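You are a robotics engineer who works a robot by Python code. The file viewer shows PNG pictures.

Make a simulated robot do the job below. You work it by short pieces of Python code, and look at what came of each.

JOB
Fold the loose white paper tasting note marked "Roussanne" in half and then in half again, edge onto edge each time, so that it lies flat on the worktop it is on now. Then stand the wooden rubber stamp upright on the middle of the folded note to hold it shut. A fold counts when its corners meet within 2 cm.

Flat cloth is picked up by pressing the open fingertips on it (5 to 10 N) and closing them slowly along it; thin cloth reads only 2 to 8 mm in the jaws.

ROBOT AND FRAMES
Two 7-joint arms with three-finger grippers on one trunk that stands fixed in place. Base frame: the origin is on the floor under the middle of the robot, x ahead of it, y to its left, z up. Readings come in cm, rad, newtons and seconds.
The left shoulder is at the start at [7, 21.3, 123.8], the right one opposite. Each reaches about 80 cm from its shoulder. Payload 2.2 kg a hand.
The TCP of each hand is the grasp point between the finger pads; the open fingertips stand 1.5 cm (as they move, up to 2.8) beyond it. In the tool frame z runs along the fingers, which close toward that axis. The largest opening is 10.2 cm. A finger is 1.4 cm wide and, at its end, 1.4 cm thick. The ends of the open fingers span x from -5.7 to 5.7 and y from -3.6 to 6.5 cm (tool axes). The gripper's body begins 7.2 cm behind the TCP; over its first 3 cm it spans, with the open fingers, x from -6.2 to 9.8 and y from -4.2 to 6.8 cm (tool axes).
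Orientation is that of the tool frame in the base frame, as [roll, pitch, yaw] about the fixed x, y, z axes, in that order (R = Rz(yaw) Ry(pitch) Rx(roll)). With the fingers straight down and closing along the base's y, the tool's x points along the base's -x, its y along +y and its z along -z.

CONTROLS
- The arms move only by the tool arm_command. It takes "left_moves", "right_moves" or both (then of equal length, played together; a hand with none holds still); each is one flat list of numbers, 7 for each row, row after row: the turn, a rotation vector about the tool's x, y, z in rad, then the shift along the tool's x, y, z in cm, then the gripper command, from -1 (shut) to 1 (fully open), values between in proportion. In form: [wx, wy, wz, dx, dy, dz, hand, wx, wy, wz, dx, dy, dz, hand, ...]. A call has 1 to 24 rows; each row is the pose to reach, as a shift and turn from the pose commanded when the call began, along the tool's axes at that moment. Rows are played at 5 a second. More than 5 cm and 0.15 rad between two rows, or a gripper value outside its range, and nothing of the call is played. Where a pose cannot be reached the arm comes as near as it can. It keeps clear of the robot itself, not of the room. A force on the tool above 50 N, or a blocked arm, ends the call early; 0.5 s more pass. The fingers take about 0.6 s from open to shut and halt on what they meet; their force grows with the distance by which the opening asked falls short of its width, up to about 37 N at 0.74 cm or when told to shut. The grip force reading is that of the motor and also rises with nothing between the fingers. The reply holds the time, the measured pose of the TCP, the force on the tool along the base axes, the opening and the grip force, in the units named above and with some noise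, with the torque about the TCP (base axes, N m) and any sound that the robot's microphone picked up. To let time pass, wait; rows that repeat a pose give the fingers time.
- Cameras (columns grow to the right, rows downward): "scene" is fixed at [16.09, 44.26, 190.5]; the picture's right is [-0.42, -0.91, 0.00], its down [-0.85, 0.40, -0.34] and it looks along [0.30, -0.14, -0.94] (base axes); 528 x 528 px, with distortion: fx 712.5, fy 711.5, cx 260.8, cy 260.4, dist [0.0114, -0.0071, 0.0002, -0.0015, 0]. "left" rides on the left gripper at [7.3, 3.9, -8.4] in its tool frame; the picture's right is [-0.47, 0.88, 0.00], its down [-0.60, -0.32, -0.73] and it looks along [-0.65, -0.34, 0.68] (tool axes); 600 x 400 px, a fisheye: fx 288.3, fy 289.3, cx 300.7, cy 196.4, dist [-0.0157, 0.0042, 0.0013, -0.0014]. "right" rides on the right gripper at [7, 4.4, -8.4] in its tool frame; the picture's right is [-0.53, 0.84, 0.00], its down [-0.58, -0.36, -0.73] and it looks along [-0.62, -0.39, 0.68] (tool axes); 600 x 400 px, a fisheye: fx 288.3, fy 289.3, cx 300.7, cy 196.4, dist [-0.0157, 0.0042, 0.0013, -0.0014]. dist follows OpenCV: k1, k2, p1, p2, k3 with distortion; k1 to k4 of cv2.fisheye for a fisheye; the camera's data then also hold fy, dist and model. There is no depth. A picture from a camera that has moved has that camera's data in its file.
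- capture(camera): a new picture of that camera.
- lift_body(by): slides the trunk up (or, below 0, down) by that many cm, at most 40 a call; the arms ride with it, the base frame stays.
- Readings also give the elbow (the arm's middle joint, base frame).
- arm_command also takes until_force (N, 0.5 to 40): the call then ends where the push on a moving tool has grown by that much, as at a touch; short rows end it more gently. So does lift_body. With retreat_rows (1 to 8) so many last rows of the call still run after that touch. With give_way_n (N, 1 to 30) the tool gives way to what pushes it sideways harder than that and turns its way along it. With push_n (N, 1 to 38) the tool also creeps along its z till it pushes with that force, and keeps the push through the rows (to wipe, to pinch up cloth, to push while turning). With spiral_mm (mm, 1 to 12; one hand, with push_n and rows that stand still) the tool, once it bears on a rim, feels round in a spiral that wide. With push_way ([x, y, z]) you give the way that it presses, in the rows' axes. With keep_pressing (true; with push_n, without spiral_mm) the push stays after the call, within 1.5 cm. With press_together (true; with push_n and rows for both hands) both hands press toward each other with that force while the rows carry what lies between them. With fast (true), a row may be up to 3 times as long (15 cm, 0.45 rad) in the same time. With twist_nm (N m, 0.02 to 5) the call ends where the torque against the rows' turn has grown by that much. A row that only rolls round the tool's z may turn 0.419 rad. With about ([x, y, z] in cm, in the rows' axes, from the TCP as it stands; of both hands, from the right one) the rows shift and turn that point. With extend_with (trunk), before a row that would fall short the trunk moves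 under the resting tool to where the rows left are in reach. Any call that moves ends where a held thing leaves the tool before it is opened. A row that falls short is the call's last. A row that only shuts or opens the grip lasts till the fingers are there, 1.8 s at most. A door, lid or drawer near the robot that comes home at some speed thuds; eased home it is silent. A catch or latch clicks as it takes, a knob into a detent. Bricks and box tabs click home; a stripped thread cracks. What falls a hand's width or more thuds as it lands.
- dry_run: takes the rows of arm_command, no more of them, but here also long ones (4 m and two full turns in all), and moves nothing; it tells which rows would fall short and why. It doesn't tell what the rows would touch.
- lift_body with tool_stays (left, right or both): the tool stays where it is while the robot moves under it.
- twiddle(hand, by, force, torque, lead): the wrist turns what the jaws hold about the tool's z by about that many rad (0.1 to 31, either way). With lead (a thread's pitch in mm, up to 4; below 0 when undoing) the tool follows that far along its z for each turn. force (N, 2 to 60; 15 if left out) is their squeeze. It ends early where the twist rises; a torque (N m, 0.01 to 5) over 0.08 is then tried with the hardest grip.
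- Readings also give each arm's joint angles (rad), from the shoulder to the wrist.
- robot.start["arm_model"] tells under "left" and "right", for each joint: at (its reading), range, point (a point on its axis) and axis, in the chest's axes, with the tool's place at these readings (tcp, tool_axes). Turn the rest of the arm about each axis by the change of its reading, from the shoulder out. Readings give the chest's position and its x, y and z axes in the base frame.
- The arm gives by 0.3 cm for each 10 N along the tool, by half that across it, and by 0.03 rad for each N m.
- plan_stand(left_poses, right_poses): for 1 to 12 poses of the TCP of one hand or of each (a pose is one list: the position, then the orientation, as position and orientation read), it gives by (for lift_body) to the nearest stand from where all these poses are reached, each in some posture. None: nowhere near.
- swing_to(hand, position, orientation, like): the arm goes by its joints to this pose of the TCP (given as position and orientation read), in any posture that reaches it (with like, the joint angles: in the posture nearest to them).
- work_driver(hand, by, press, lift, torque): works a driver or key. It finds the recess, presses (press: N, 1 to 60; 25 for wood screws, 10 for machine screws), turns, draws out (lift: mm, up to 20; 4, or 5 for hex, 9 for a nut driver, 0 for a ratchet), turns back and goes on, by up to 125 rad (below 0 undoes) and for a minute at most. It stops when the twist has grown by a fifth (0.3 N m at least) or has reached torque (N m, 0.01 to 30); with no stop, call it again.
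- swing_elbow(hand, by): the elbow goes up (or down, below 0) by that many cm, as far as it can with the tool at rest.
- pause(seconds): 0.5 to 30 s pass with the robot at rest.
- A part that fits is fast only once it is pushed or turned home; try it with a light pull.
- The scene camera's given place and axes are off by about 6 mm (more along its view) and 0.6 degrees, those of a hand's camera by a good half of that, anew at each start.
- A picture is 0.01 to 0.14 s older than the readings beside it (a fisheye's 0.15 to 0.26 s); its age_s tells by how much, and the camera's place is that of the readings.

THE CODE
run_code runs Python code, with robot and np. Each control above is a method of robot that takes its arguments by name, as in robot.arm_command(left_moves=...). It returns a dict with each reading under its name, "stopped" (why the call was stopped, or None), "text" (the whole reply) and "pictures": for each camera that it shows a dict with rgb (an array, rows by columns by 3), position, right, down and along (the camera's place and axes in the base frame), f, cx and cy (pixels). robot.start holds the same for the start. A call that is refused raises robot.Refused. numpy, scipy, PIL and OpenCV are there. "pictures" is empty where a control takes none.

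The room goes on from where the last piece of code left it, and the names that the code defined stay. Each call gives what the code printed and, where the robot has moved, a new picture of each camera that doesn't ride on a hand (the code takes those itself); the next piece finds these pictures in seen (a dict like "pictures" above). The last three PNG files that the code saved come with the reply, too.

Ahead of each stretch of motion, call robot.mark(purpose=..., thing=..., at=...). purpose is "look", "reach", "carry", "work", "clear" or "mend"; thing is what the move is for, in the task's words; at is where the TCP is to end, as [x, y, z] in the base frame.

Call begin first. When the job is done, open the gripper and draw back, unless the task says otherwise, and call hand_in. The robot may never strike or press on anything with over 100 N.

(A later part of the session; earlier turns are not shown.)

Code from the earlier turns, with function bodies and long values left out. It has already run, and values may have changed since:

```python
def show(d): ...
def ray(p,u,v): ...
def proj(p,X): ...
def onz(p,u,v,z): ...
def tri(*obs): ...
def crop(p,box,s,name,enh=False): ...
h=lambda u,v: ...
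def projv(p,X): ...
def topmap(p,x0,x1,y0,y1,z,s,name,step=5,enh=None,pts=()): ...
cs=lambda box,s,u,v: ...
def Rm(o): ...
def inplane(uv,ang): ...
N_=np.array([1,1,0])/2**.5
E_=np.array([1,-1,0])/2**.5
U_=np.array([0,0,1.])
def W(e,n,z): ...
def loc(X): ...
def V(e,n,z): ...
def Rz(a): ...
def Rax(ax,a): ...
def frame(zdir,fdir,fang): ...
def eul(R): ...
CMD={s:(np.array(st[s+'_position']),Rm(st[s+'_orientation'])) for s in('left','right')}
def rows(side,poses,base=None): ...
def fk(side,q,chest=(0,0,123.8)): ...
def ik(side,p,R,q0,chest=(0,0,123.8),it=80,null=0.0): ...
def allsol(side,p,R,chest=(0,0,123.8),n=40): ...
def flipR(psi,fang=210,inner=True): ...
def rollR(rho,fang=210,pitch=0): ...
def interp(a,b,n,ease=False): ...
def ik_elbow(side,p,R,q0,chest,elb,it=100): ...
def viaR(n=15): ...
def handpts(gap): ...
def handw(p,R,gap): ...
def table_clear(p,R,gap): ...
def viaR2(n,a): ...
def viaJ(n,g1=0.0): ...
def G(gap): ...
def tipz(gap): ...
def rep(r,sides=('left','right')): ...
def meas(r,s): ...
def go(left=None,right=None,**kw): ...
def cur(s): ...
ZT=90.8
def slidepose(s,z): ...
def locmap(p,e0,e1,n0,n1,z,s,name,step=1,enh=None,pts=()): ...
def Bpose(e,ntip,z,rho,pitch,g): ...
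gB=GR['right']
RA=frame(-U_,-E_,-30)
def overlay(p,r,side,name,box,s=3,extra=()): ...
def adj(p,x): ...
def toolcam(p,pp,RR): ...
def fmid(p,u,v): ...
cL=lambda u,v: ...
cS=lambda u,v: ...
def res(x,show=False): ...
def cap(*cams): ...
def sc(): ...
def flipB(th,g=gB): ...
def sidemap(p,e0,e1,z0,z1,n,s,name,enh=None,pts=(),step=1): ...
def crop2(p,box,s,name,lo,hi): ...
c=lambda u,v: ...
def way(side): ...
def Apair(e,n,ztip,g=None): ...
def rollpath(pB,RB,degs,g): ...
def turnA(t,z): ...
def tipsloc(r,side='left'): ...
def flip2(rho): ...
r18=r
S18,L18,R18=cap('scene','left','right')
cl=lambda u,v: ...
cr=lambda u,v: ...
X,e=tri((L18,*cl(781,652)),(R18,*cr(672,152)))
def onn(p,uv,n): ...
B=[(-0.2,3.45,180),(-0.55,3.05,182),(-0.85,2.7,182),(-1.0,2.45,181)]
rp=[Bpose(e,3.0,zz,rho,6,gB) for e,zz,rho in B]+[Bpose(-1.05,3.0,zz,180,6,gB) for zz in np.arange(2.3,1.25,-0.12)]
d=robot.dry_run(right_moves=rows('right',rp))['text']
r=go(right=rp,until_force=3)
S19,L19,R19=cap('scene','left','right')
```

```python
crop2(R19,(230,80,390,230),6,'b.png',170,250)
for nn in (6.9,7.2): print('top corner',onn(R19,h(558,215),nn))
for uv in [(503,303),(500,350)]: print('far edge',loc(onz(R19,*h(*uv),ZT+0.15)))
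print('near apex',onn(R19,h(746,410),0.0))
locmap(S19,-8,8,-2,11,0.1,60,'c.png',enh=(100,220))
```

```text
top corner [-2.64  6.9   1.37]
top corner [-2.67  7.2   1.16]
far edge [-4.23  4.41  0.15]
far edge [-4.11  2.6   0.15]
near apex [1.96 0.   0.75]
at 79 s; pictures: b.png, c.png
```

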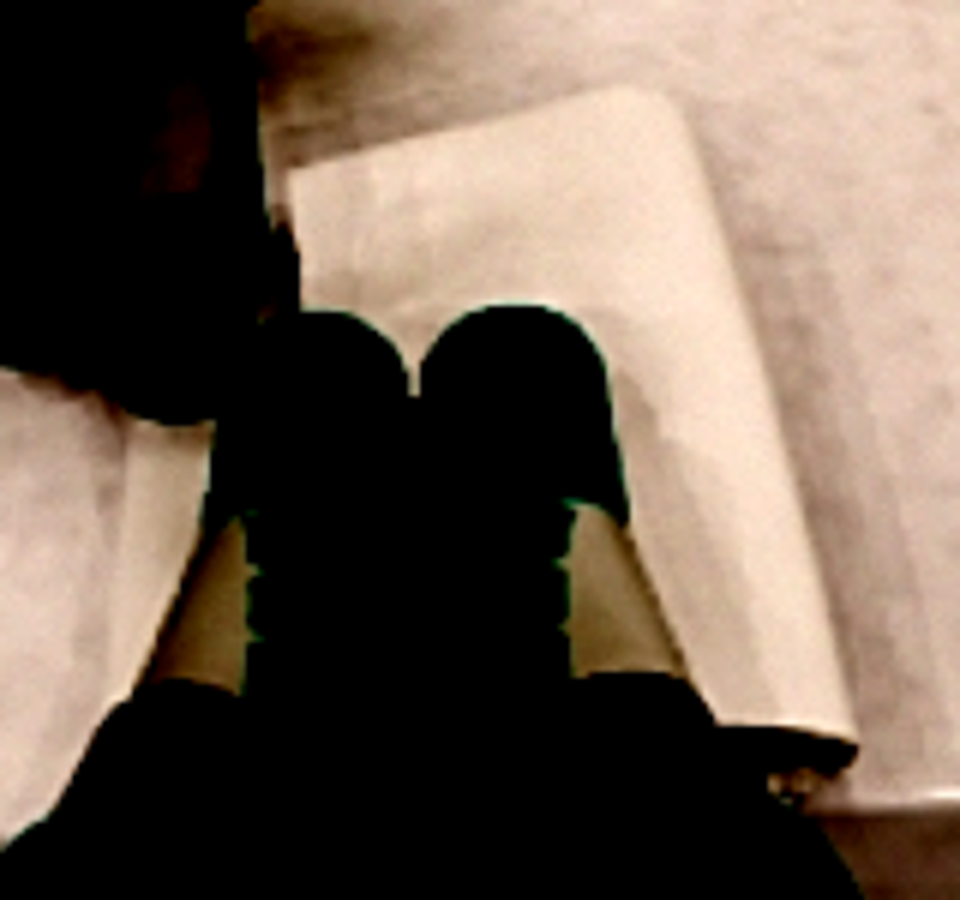

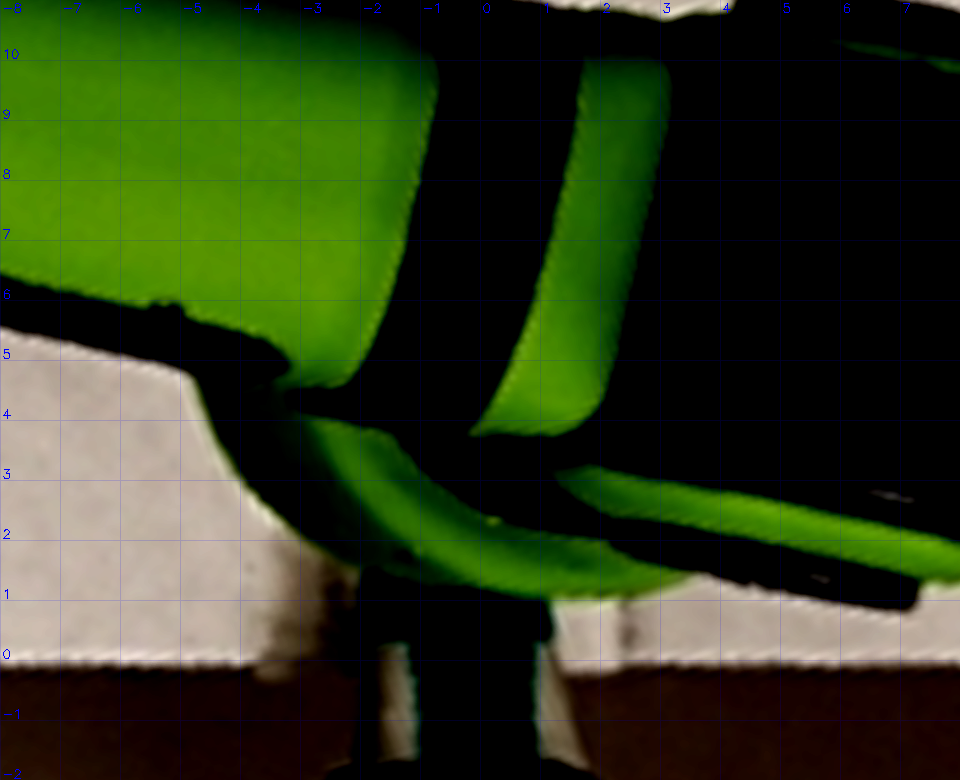

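```python
pB,RB,_=Bpose(-1.05,3.0,1.96,180,6,gB); CMD['right']=(pB,RB)
robot.mark(purpose='work',thing='tasting note',at=list(map(float,pB)))
r=go(right=[(pB,RB,gB)]*3,push_n=4,push_way=way('right'),keep_pressing=True)
pB=np.r_[pB[:2],CMD['right'][0][2]]; CMD['right']=(pB,RB)
assert r['right_force'][2]>1.0
gapC=3.65; rC=(gapC-0.25)/2+0.87
RC2=Rz(-56.5)@RA
def Apair(e,n,ztip): return (W(e,n,2.9+ztip)+Rz(3.5)@E_*rC/2,RC2,G(gapC))
a=cur('left'); tg=Apair(0.3,3.9,4.1); lp=[]
zs=[0.8,2.0,3.3,4.1,4.4,4.5,4.4,4.25,4.1]; us=[-0.03,-0.05,-0.02,0.1,0.33,0.58,0.8,0.94,1]; ts=[0,0.03,0.14,0.28,0.43,0.58,0.73,0.87,1]
for z,u,t in zip(zs,us,ts):
    p=a[0]*(1-u)+tg[0]*u; p[2]=ZT+2.9+z; lp.append((p,Rz(-56.5*t)@RA,a[2]+(tg[2]-a[2])*max(0,u)))
d=robot.dry_run(left_moves=rows('left',lp))['text']; print(d); assert 'every row' in d
robot.mark(purpose='reach',thing='tasting note',at=list(map(float,tg[0])))
r=go(left=lp); rep(r,['right'])
rp=rollpath(pB,RB,[5,13,21,29,37,45,50.5,52],gB)
d=robot.dry_run(right_moves=rows('right',rp))['text']; print(d); assert 'every row' in d
robot.mark(purpose='work',thing='tasting note',at=list(map(float,rp[-1][0])))
r=go(right=rp,push_n=4,push_way=way('right'),keep_pressing=True); r20=r
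CMD['right']=(np.r_[rp[-1][0][:2],CMD['right'][0][2]],rp[-1][1]); print(loc(rp[-1][0]),tipsloc(r,'right'),tipsloc(r))
S20,L20,R20=cap('scene','left','right')
crop2(L20,(160,30,340,210),5,'a.png',110,255)
```

```text
t 79.6 stopped None
right loc [-1.12  0.28  2.09] F [0.7, 0.8, 4.2] M [0.07, -0.04, 0.02] gap 0.12 gf 36.8 q [1.077, 0.012, -2.225, 1.817, -0.705, -1.326, -1.682] elb [ 22.45 -28.49  17.16]
every row is in reach
t 82.1 stopped None
left loc [1.74 4.12 6.93] F [0.1, 0.7, 0.3] M [-0.04, 0.0, -0.03] gap 3.4 gf 0.1 q [1.044, 0.831, -1.1, 2.068, 1.299, -1.789, -1.173] elb [-25.    10.64  23.01]
t 82.1 stopped None
right loc [-1.12  0.3   2.09] F [-0.5, -0.6, 4.4] M [0.08, -0.06, 0.0] gap 0.12 gf 37.0 q [1.077, 0.012, -2.225, 1.819, -0.703, -1.326, -1.682] elb [ 22.41 -28.6   17.26]
every row is in reach
t 84.2 stopped None
right loc [-2.4   0.25  1.72] F [0.0, -0.6, 9.7] M [0.2, -0.24, -0.05] gap 0.15 gf 36.8 q [1.218, -0.178, -2.412, 1.792, -0.557, -1.489, -2.393] elb [ 19.48 -24.13  20.76]
[-2.41  0.27  1.75] [array([-2.26,  3.13,  2.39]), array([-3.28,  3.01,  1.11]), array([-1.66,  2.99,  0.87])] [array([4.27, 4.22, 4.14]), array([0.28, 6.21, 4.15]), array([0.56, 1.76, 4.16])]
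at 85 s; pictures: scene, left.png, right.png, a.png
```

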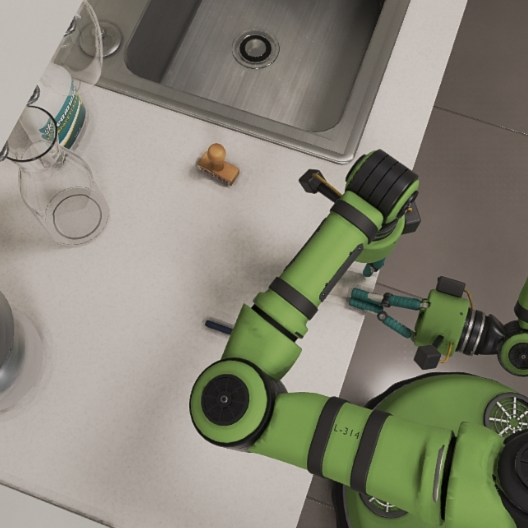

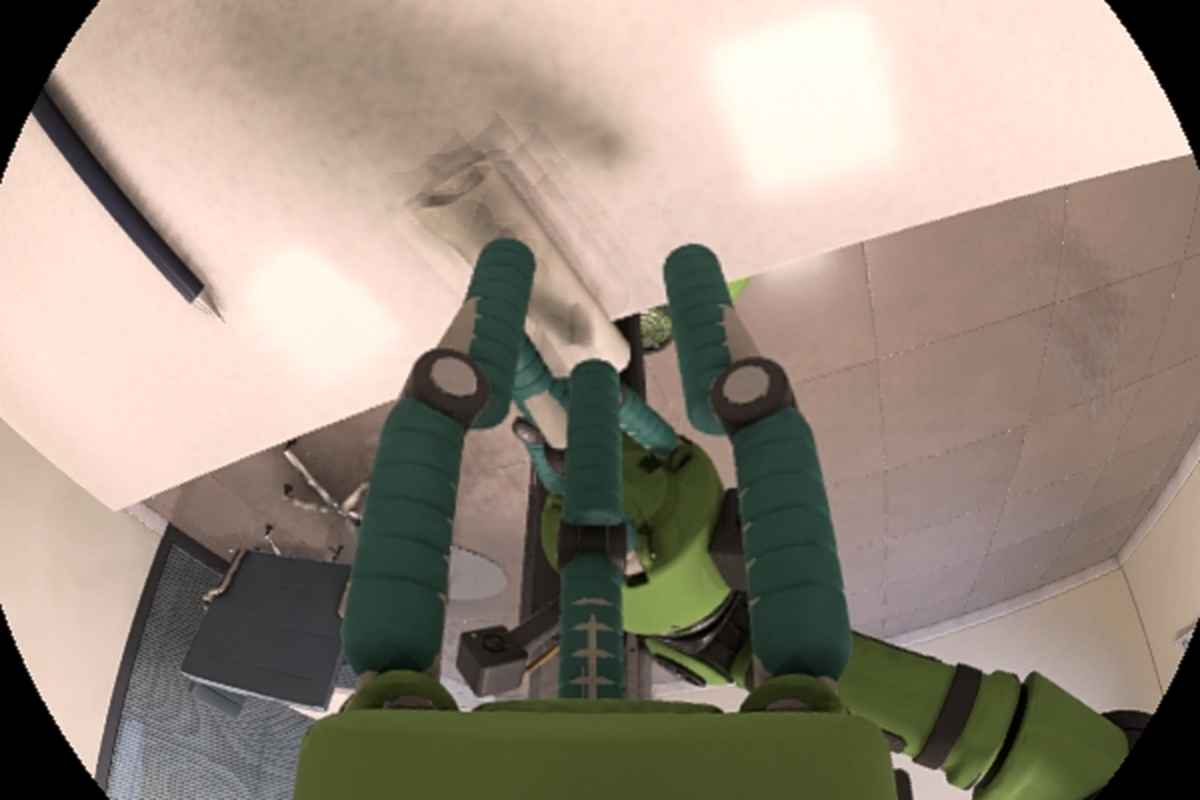

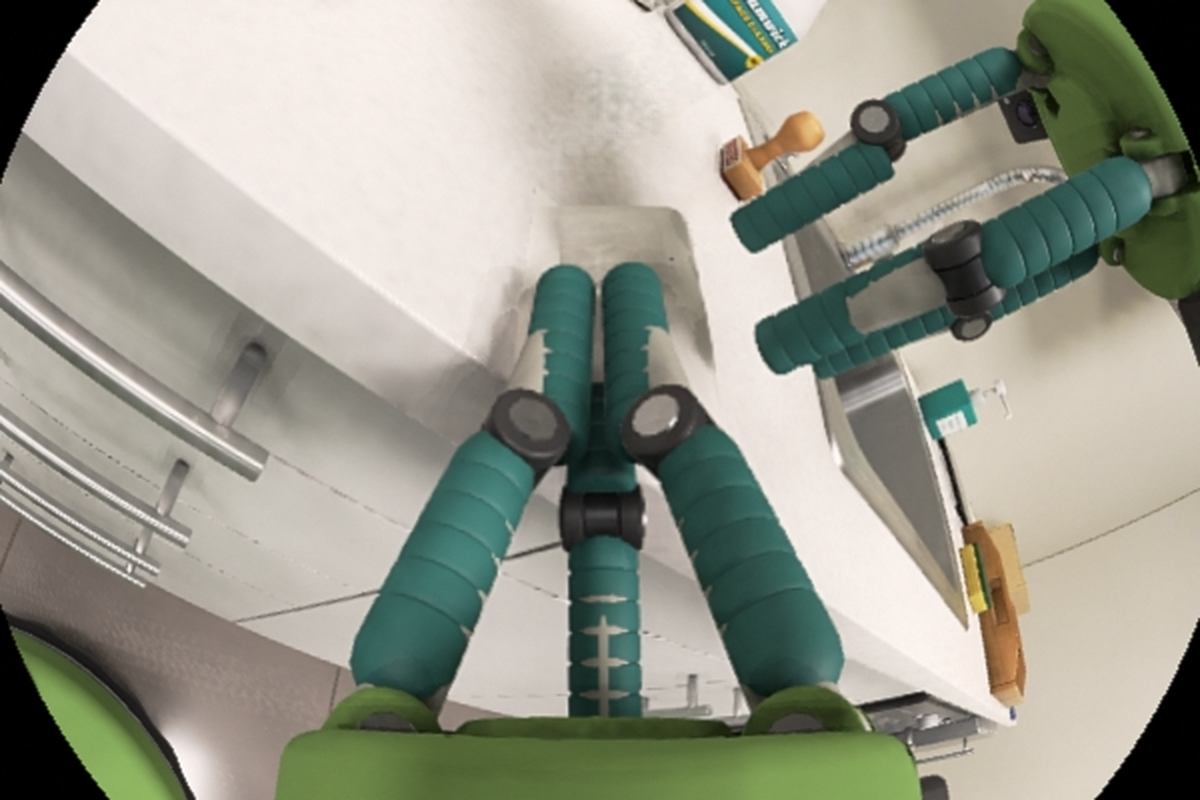

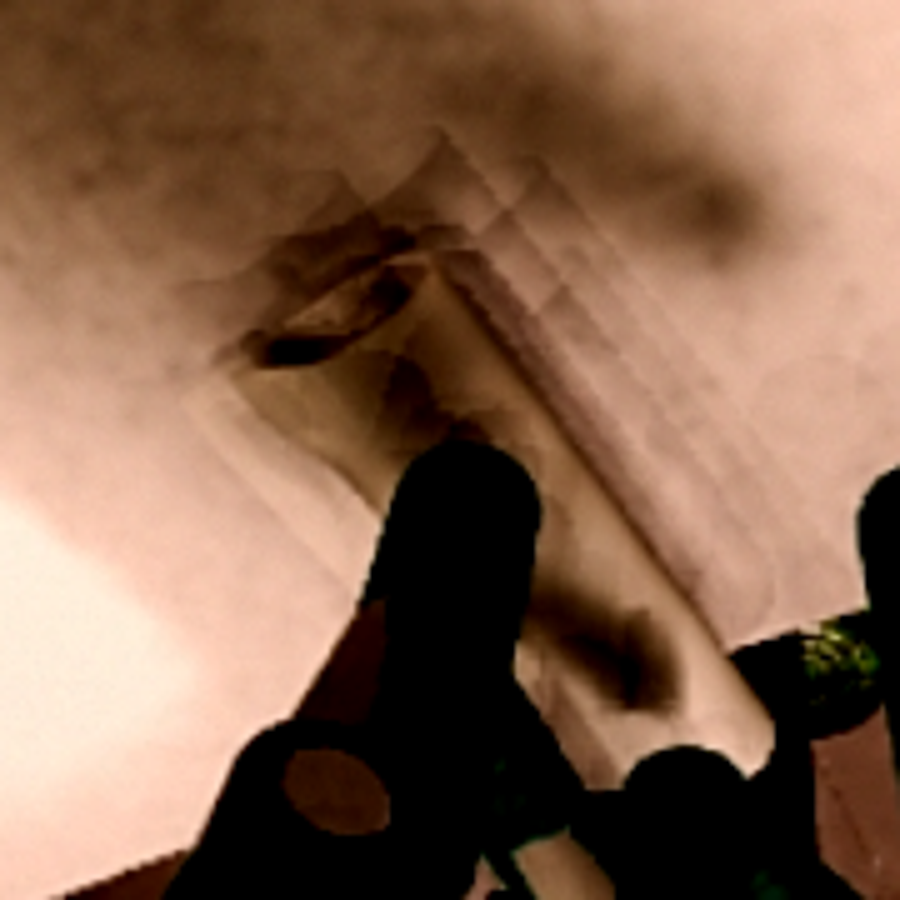

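```python
crop2(R20,(240,80,380,220),7,'b.png',140,255); locmap(L20,-7,5,-2,10,0.2,70,'a.png',enh=(120,250)); locmap(S20,-8,8,-2,11,0.1,60,'c.png',enh=(100,220))
cl=lambda u,v:cs((160,30),5,u,v)
print('bottom corner',loc(onz(L20,*cl(183,398),ZT+0.2)),'top corner',loc(onz(L20,*cl(232,378),ZT+0.35)))
print(tri((L20,*cl(232,378)),(R20,*h(560,209))), loc(tri((L20,*cl(232,378)),(R20,*h(560,209)))[0]))
print('loop',loc(tri((L20,*cl(425,270)),(R20,*h(678,213)))[0]))
```

```text
bottom corner [-3.98  6.96  0.2 ] top corner [-3.15  6.93  0.35]
(array([39.47, 23.87, 90.87]), [0.05, 0.05]) [-3.36  6.85  0.07]
loop [0.02 7.91 2.25]
at 85 s; pictures: b.png, a.png, c.png
```

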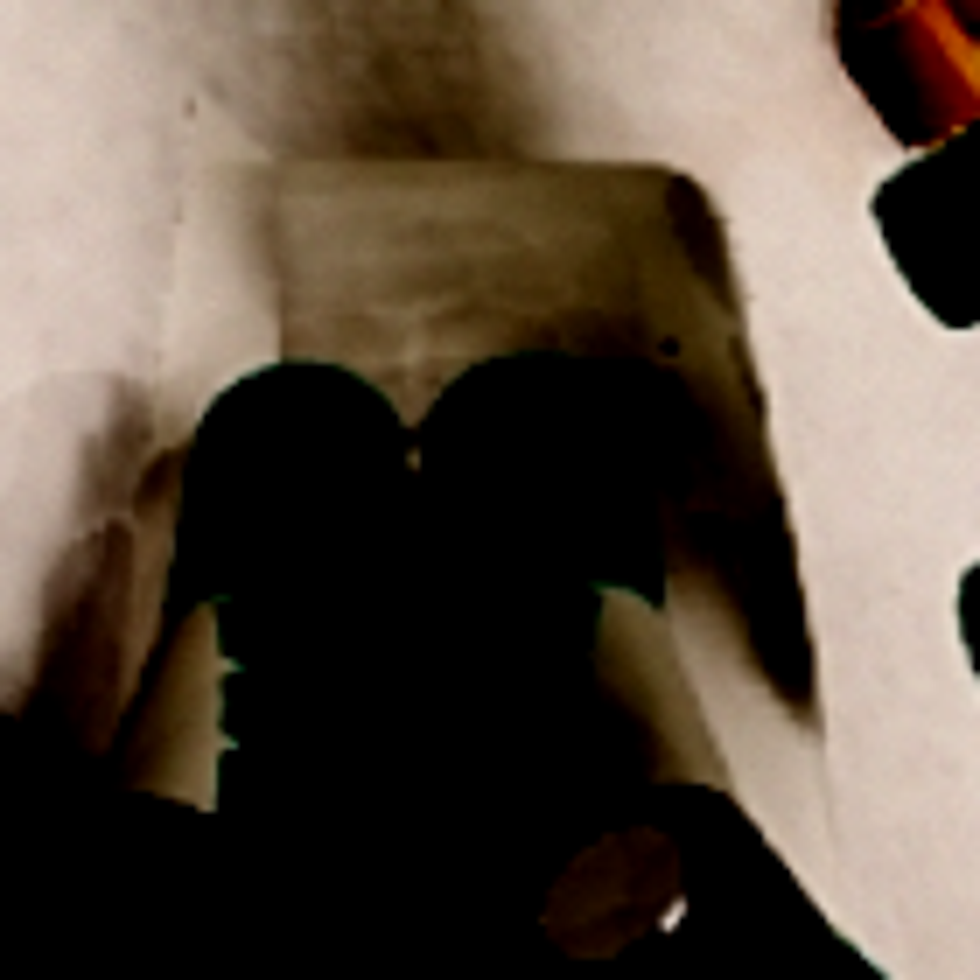

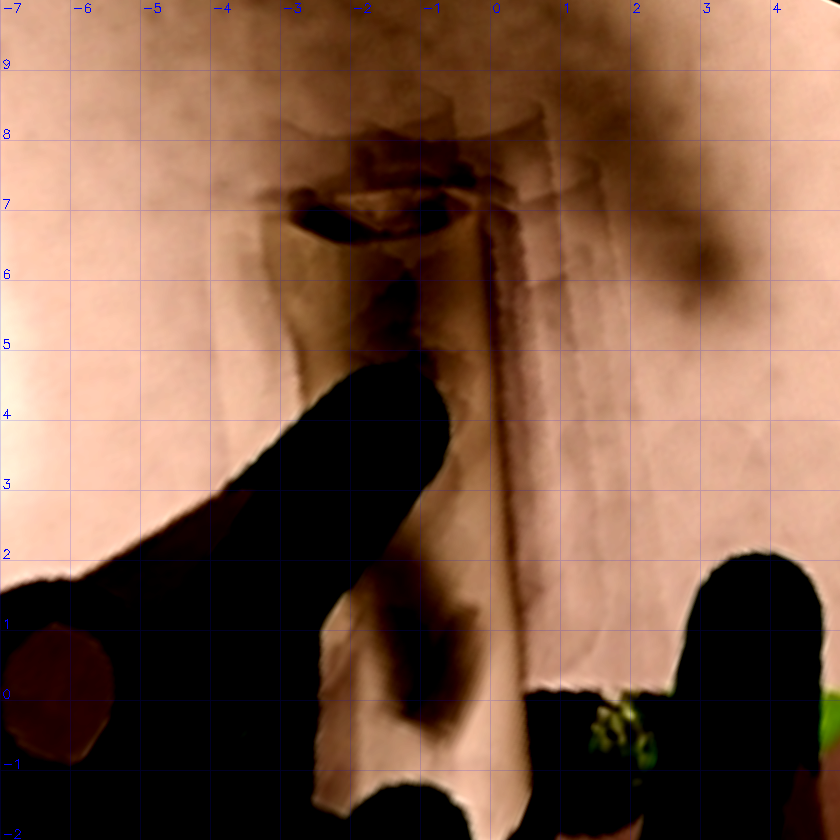

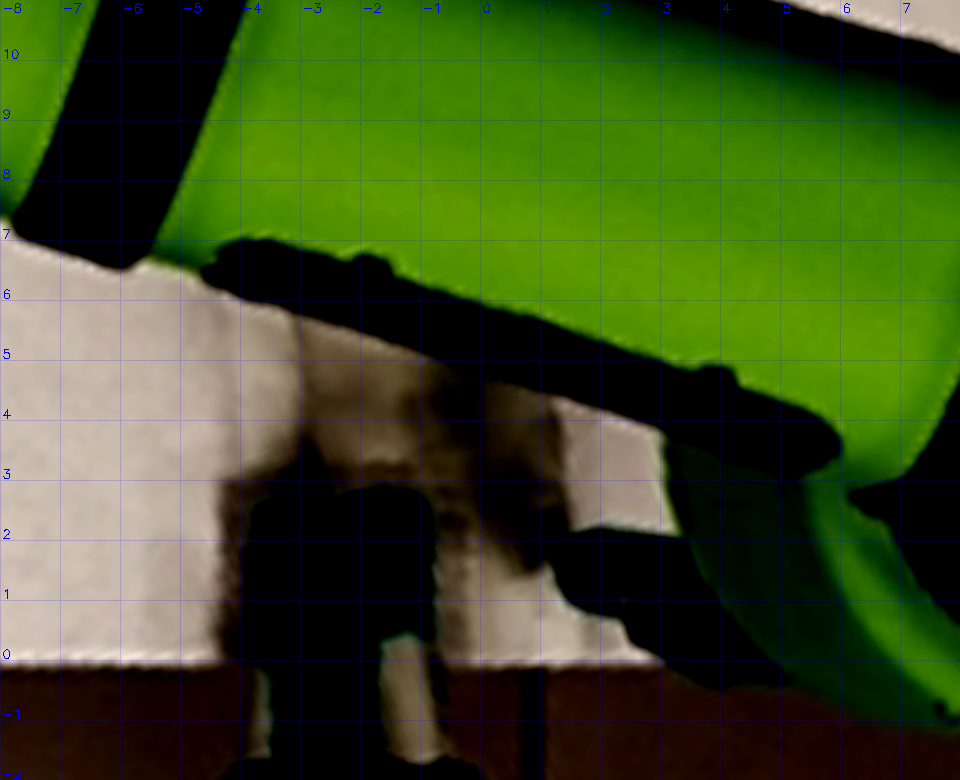

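```python
lp=[Apair(e,3.9,z) for e,z in[(0.2,3.4),(0.15,2.7),(0.2,2.1),(0.3,1.6),(0.42,1.15),(0.52,0.8),(0.6,0.55)]]
robot.mark(purpose='work',thing='tasting note',at=list(map(float,Apair(0.6,3.9,0.15)[0])))
r=go(left=lp)
p=lp[-1][0]
r=go(left=[lp[-1]]*6,push_n=12,keep_pressing=True); rep(r,['right']); r21=r
CMD['left']=(np.r_[p[:2],CMD['left'][0][2]],RC2); print(tipsloc(r))
S21,L21,R21=cap('scene','left','right')
locmap(L21,-7,5,-2,10,0.2,70,'a.png',enh=(110,240),pts=tipsloc(r))
```

```text
t 87.3 stopped None
left loc [1.84 4.13 3.6 ] F [-0.9, 0.6, 7.5] M [0.05, 0.22, 0.0] gap 3.44 gf 0.5 q [0.986, 0.822, -1.138, 2.026, 1.223, -1.728, -1.201] elb [-25.22   9.92  21.8 ]
t 88.7 stopped None
left loc [1.8  4.1  3.51] F [-3.5, 2.9, 12.1] M [0.02, 0.37, -0.02] gap 3.44 gf 1.2 q [0.984, 0.819, -1.14, 2.021, 1.223, -1.726, -1.204] elb [-25.08  10.23  21.48]
t 88.7 stopped None
right loc [-2.36  0.25  1.7 ] F [1.6, -0.1, 7.0] M [0.23, -0.07, 0.04] gap 0.14 gf 36.7 q [1.216, -0.176, -2.412, 1.787, -0.559, -1.485, -2.389] elb [ 19.37 -23.89  20.72]
[array([4.35, 4.24, 0.68]), array([0.34, 6.24, 0.71]), array([0.61, 1.76, 0.74])]
at 89 s; pictures: scene, left.png, right.png, a.png
```

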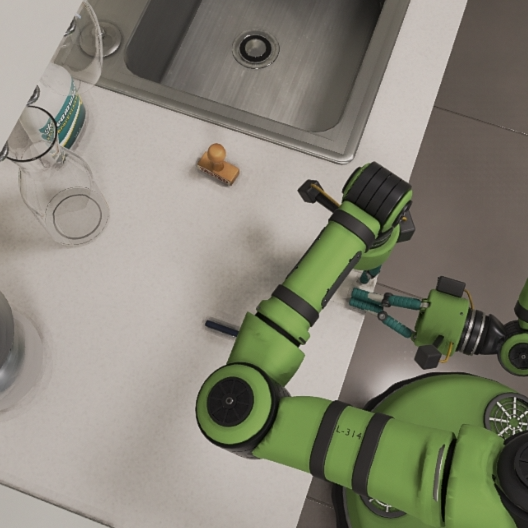

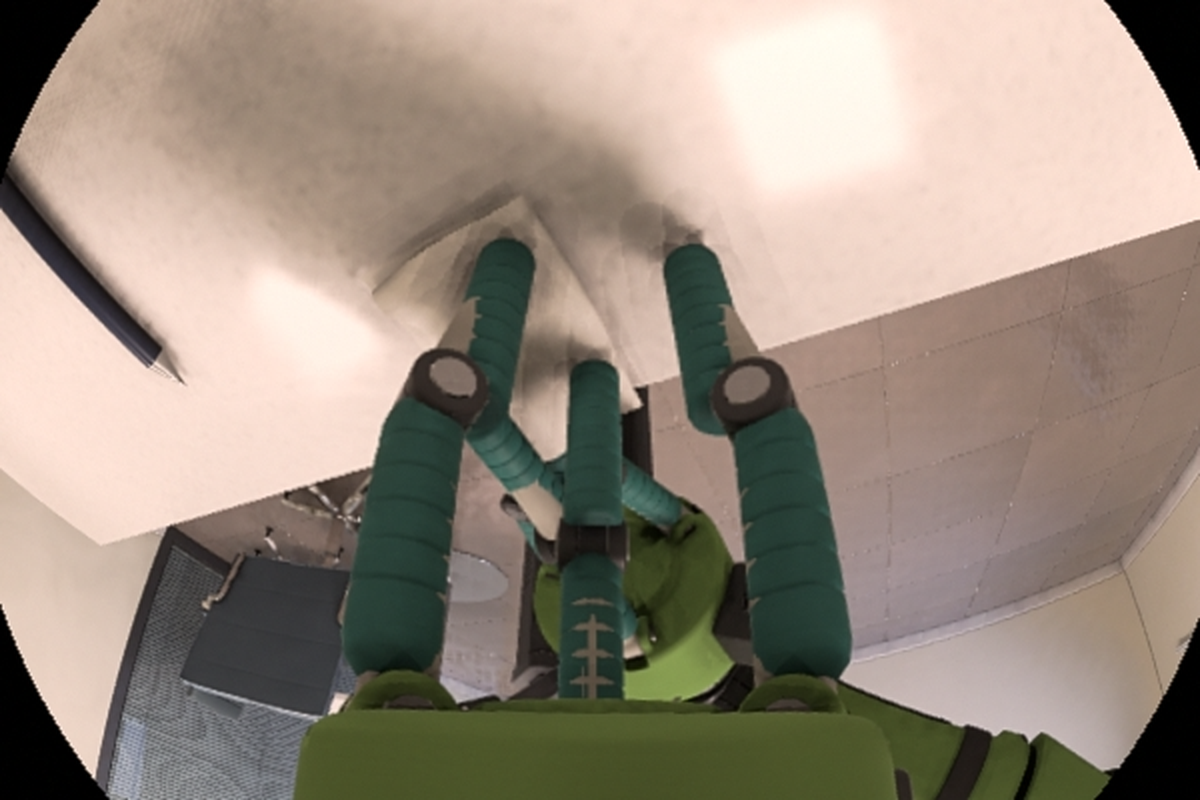

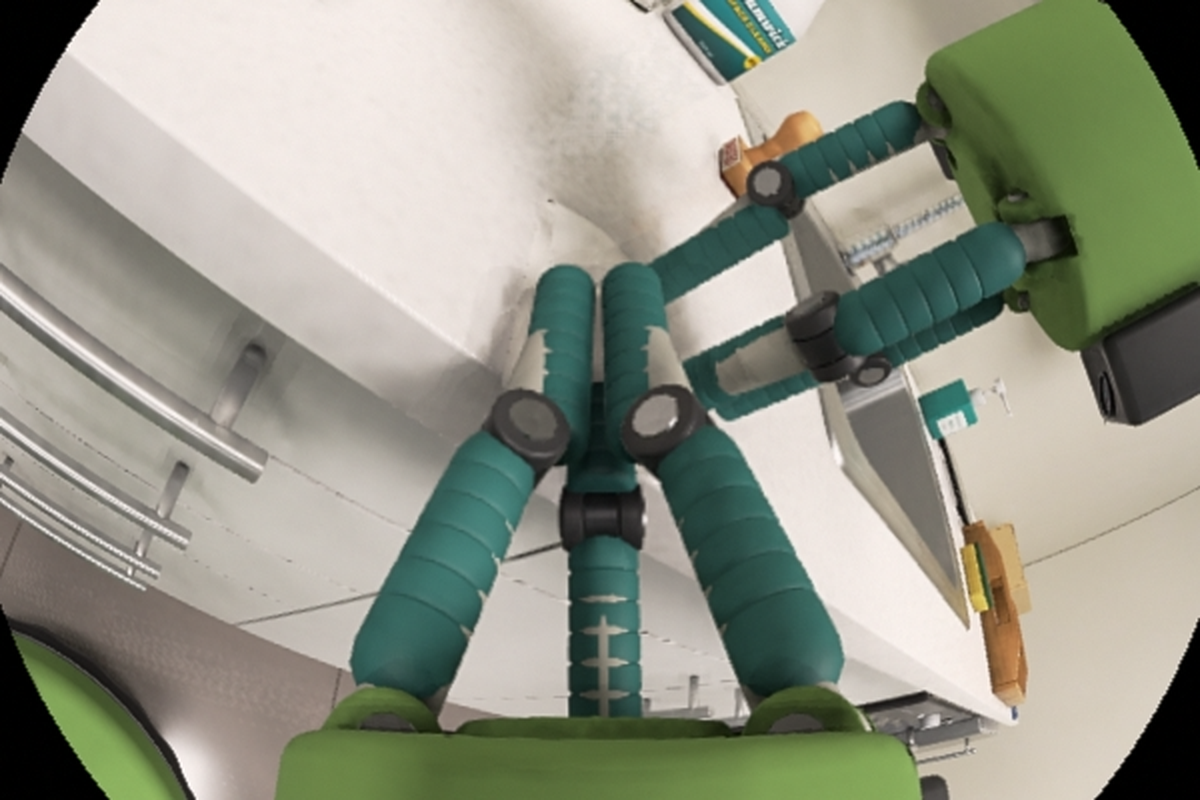

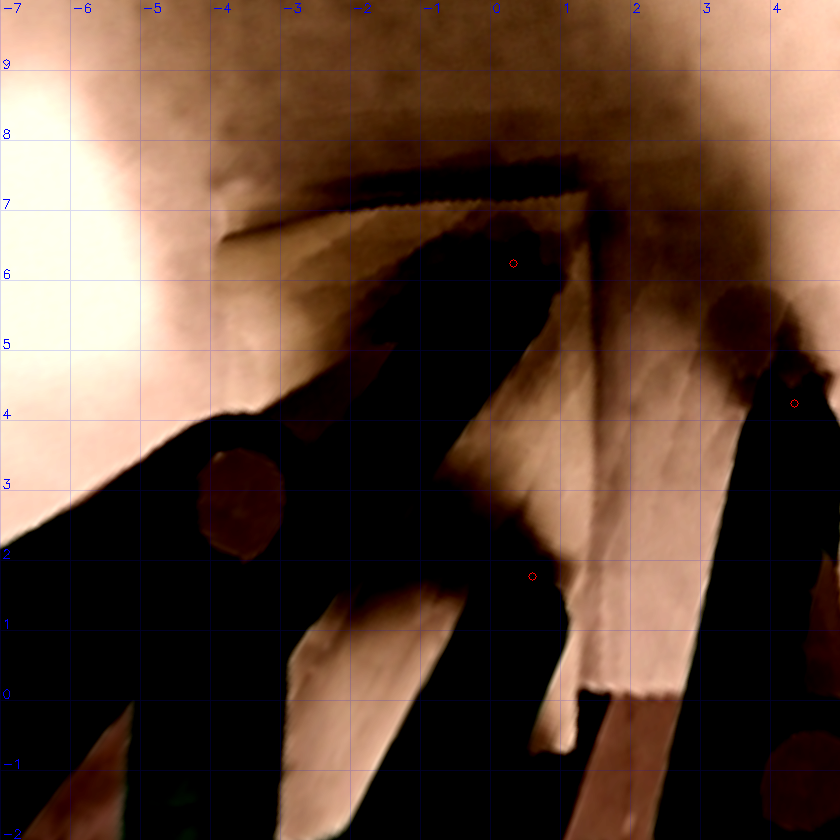

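```python
pB,RB=CMD['right']; pB=np.r_[pB[:2],r21['right_position'][2]]; CMD['right']=(pB,RB)
dS=RB@np.array([np.cos(np.radians(210)),np.sin(np.radians(210)),0]); print(dS@np.c_[E_,N_,U_])
gO=1.4; dr=(gO-0.25-0.13)/2
rp=[(pB+U_*0.08-dS*dr*0.3,RB,G(0.7)),(pB+U_*0.18-dS*dr*0.8,RB,G(1.2)),(pB+U_*0.25-dS*dr,RB,G(gO)),(pB+U_*0.25-dS*dr,RB,G(gO))]
for d in (0.5,1.4,2.5,3.6,4.5,5.0): rp.append((pB+U_*0.25-dS*dr-N_*d,RB,G(gO)))
d=robot.dry_run(right_moves=rows('right',rp))['text']; print(d); assert 'every row' in d
robot.mark(purpose='clear',thing='tasting note',at=list(map(float,rp[-1][0])))
r=go(right=rp); rep(r,['left']); r22=r; print(tipsloc(r))
S22,L22,R22=cap('scene','left','right')
locmap(L22,-7,5,-2,10,0.2,70,'a.png',enh=(110,240),pts=tipsloc(r))
```

```text
[ 0.79 -0.06 -0.61]
every row is in reach
t 92.1 stopped None
right loc [-2.72 -4.52  1.83] F [-1.6, 0.3, 0.4] M [-0.01, -0.01, 0.02] gap 1.19 gf 0.0 q [1.131, -0.063, -2.389, 1.95, -0.663, -1.559, -2.541] elb [ 21.33 -26.53  18.27]
t 92.1 stopped None
left loc [1.87 4.11 3.02] F [-2.2, 1.5, 11.0] M [0.12, 0.16, 0.0] gap 3.44 gf 0.8 q [0.979, 0.819, -1.145, 2.023, 1.211, -1.719, -1.199] elb [-25.17  10.11  21.16]
[array([4.44, 4.26, 0.2 ]), array([0.42, 6.25, 0.22]), array([0.7 , 1.78, 0.24])]
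at 92 s; pictures: scene, left.png, right.png, a.png
```

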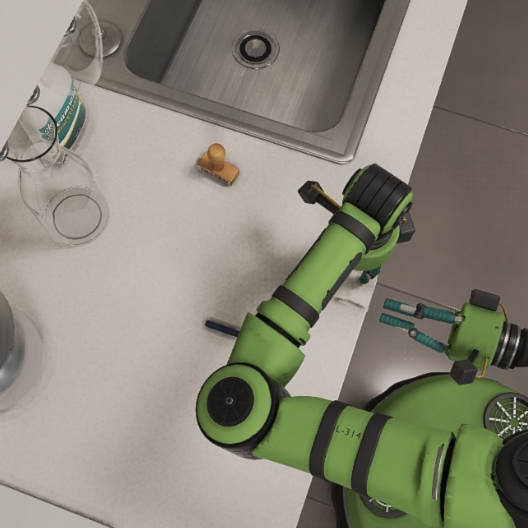

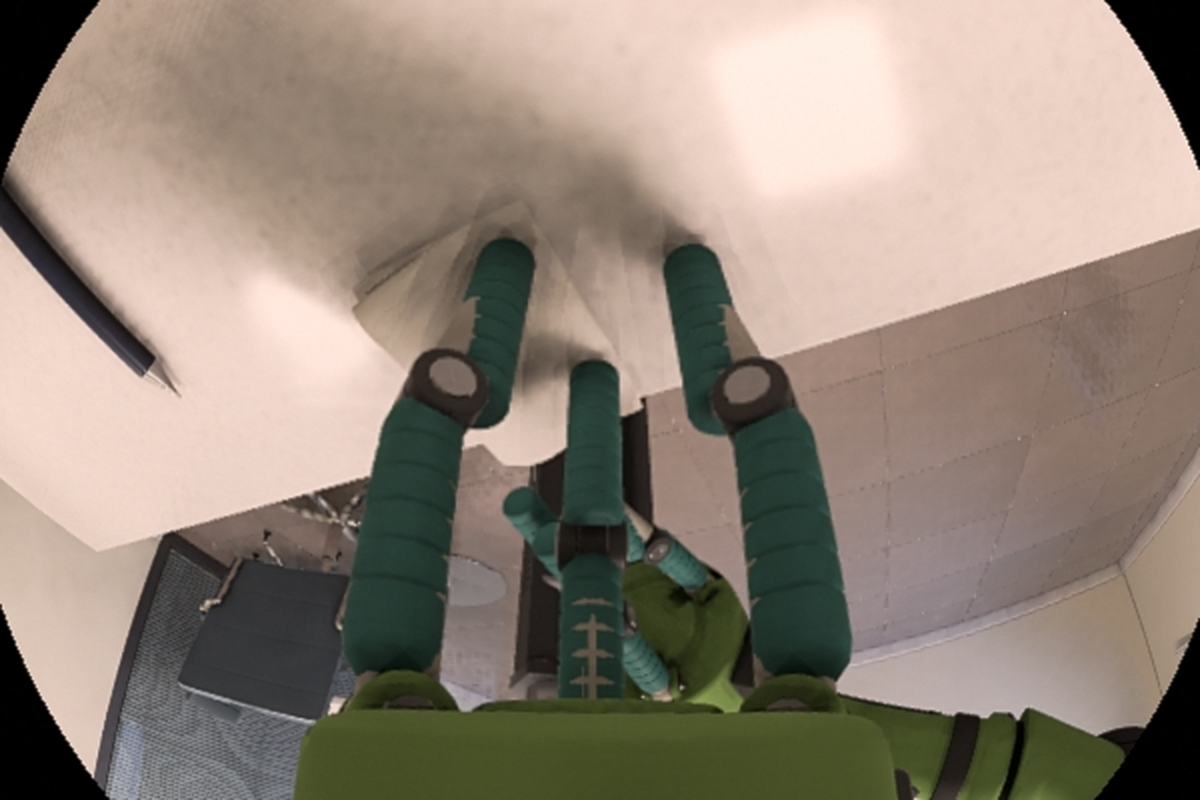

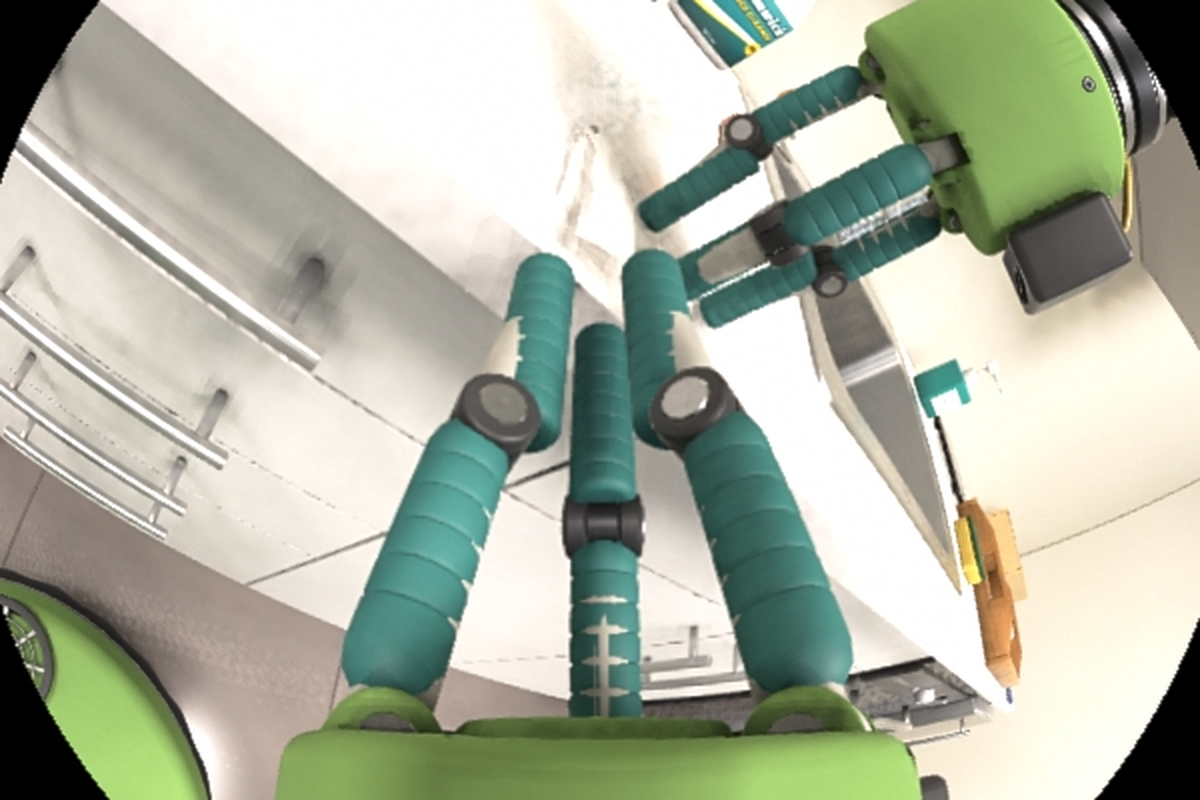

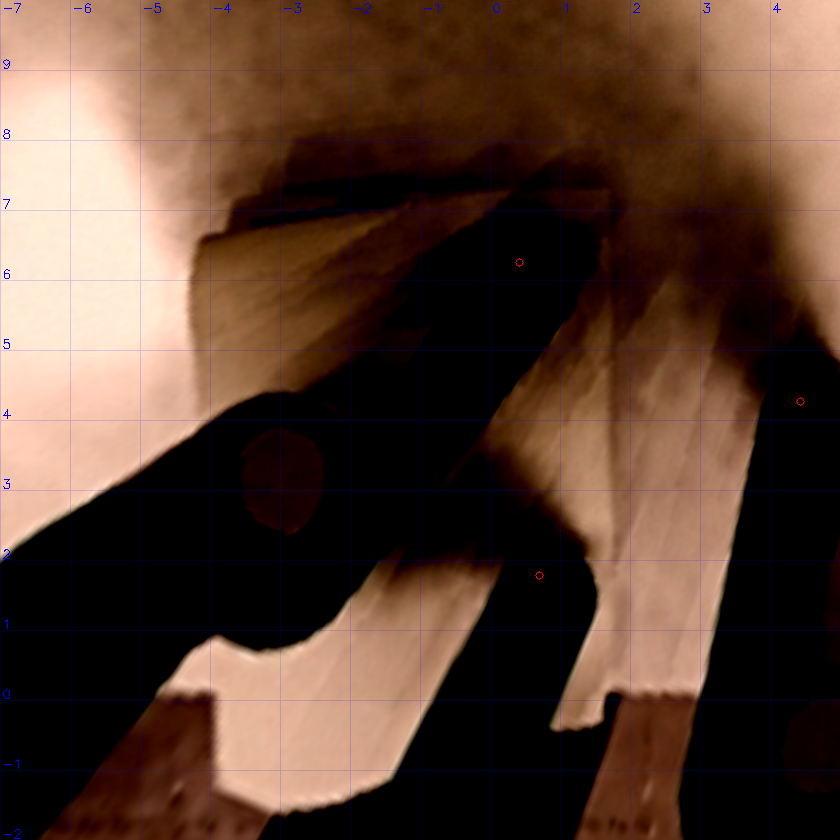

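```python
crop2(R22,(265,45,355,165),9,'a.png',175,255); locmap(S22,-7,5,-2,10,0.1,70,'b.png',enh=(110,215)); crop2(L22,(160,85,340,245),6,'c.png',90,235)
```

```text
at 92 s; pictures: a.png, b.png, c.png
```

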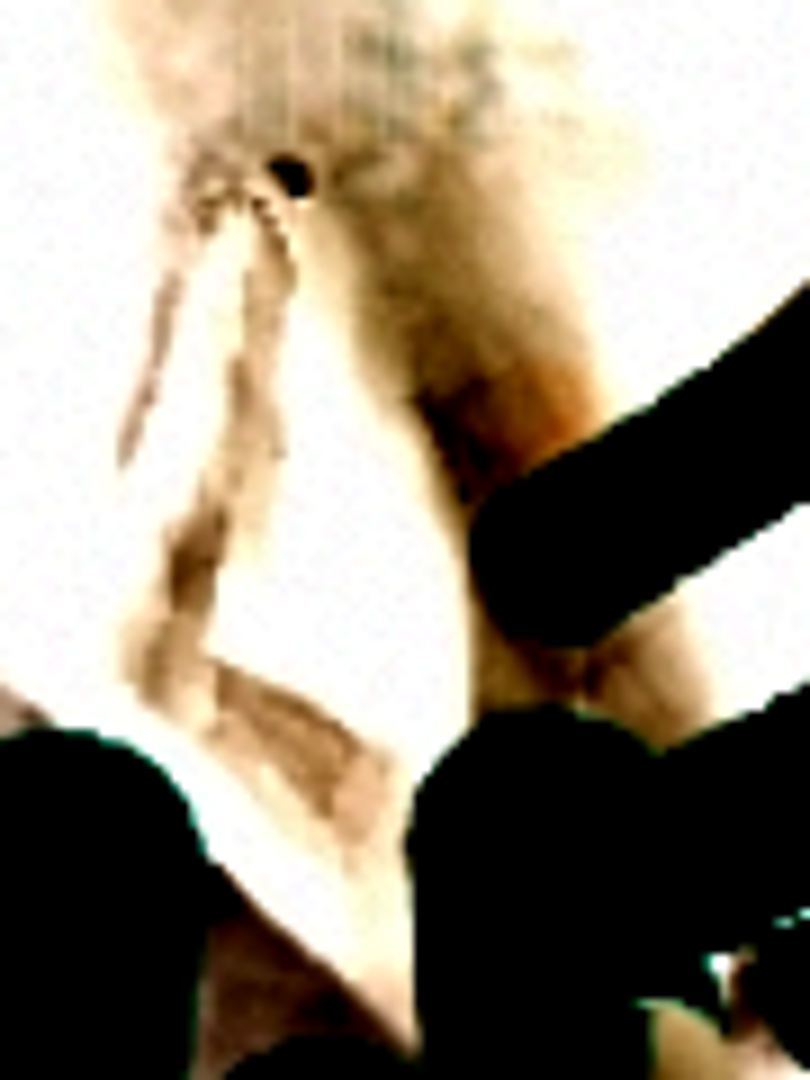

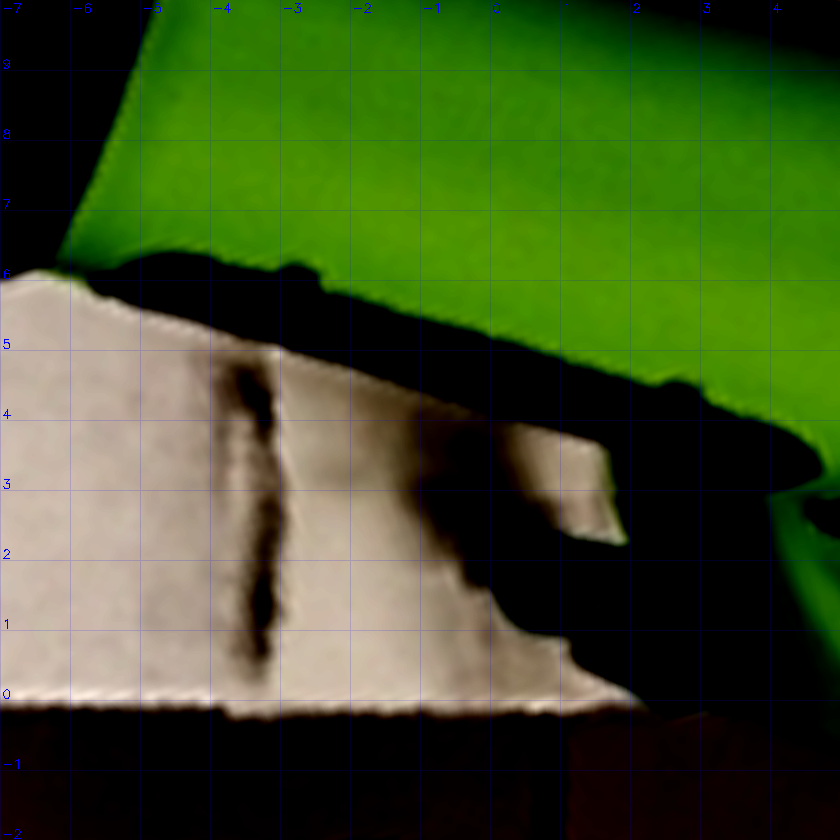

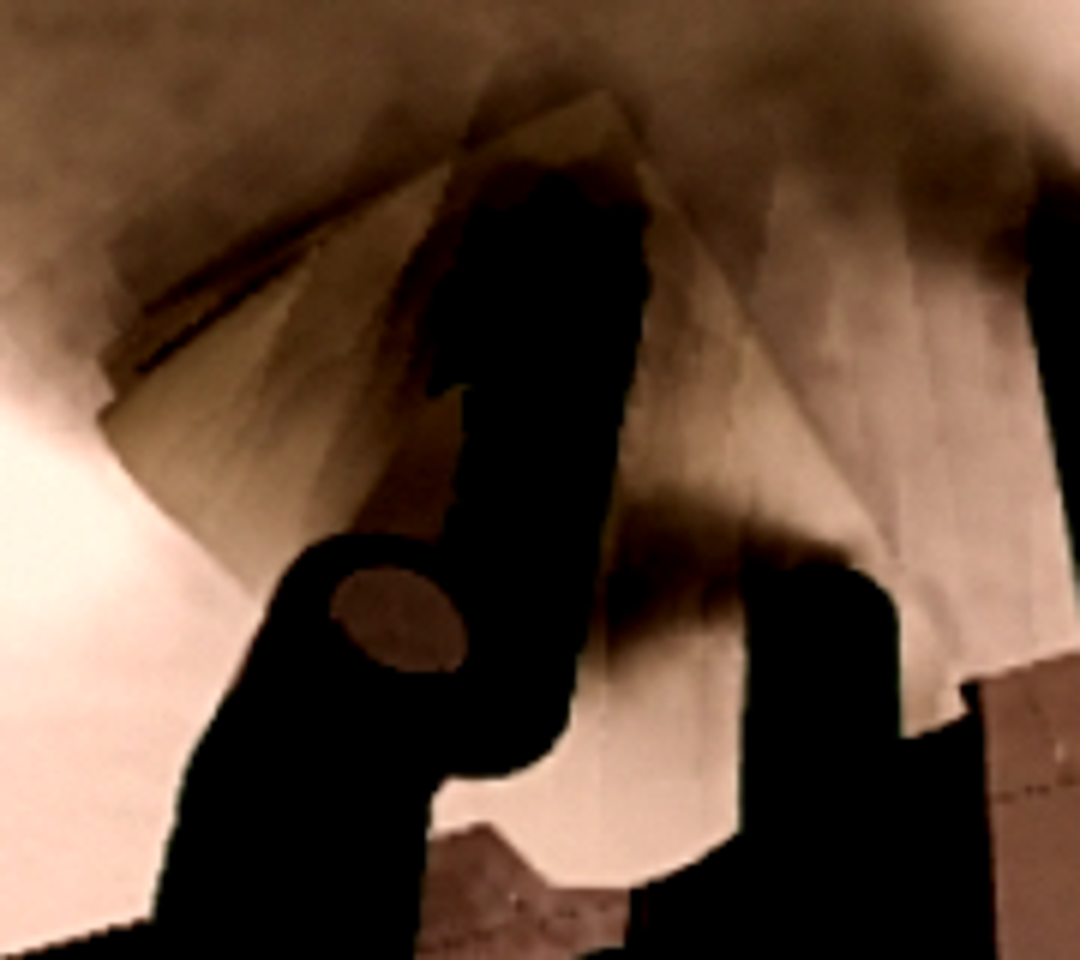

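```python
cl=lambda u,v:cs((160,85),6,u,v); cr=lambda u,v:cs((265,45),9,u,v)
for nn in(-0.1,0.2):
    print('L',[onn(L22,cl(*uv),nn)[[0,2]] for uv in[(548,885),(630,887),(740,835),(905,738),(970,712)]])
    print('R',[onn(R22,cr(*uv),nn)[[0,2]] for uv in[(205,650),(300,705),(385,755)]])
print(loc(tri((L22,*cl(98,422)),(R22,*cr(250,195)))[0]))
a=cur('left')
lp=[Apair(e,n_,z) for e,n_,z in[(0.6,3.9,0.6),(0.5,3.88,1.4),(0.1,3.85,2.2),(-0.7,3.75,2.7),(-1.5,3.65,2.85),(-2.0,3.6,2.8)]]
d=robot.dry_run(left_moves=rows('left',lp))['text']; assert 'every row' in d
robot.mark(purpose='work',thing='tasting note',at=list(map(float,Apair(-2.3,3.6,0.15)[0])))
r=go(left=lp); r23=r; print(tipsloc(r))
S23,L23,R23=cap('scene','left','right')
crop2(R23,(255,40,375,170),8,'a.png',150,255)
```

```text
L [array([-3.13,  1.15]), array([-2.08,  1.46]), array([-0.82,  1.17]), array([1.  , 0.51]), array([1.7 , 0.41])]
R [array([-3.77,  1.1 ]), array([-3.12,  1.27]), array([-2.52,  1.43])]
L [array([-2.91,  1.41]), array([-1.89,  1.72]), array([-0.66,  1.43]), array([1.12, 0.78]), array([1.8 , 0.69])]
R [array([-3.64,  0.92]), array([-2.97,  1.1 ]), array([-2.35,  1.27])]
[-3.87  6.73  0.56]
t 93.8 stopped None
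left loc [-0.64  3.75  4.76] F [0.2, -0.6, -0.2] M [-0.01, -0.04, 0.02] gap 3.43 gf 0.1 q [0.977, 0.904, -1.108, 2.133, 1.26, -1.735, -1.175] elb [-27.44  10.49  22.62]
[array([1.93, 3.89, 1.96]), array([-2.07,  5.89,  1.95]), array([-1.8 ,  1.42,  1.98])]
at 94 s; pictures: scene, left.png, right.png, a.png
```

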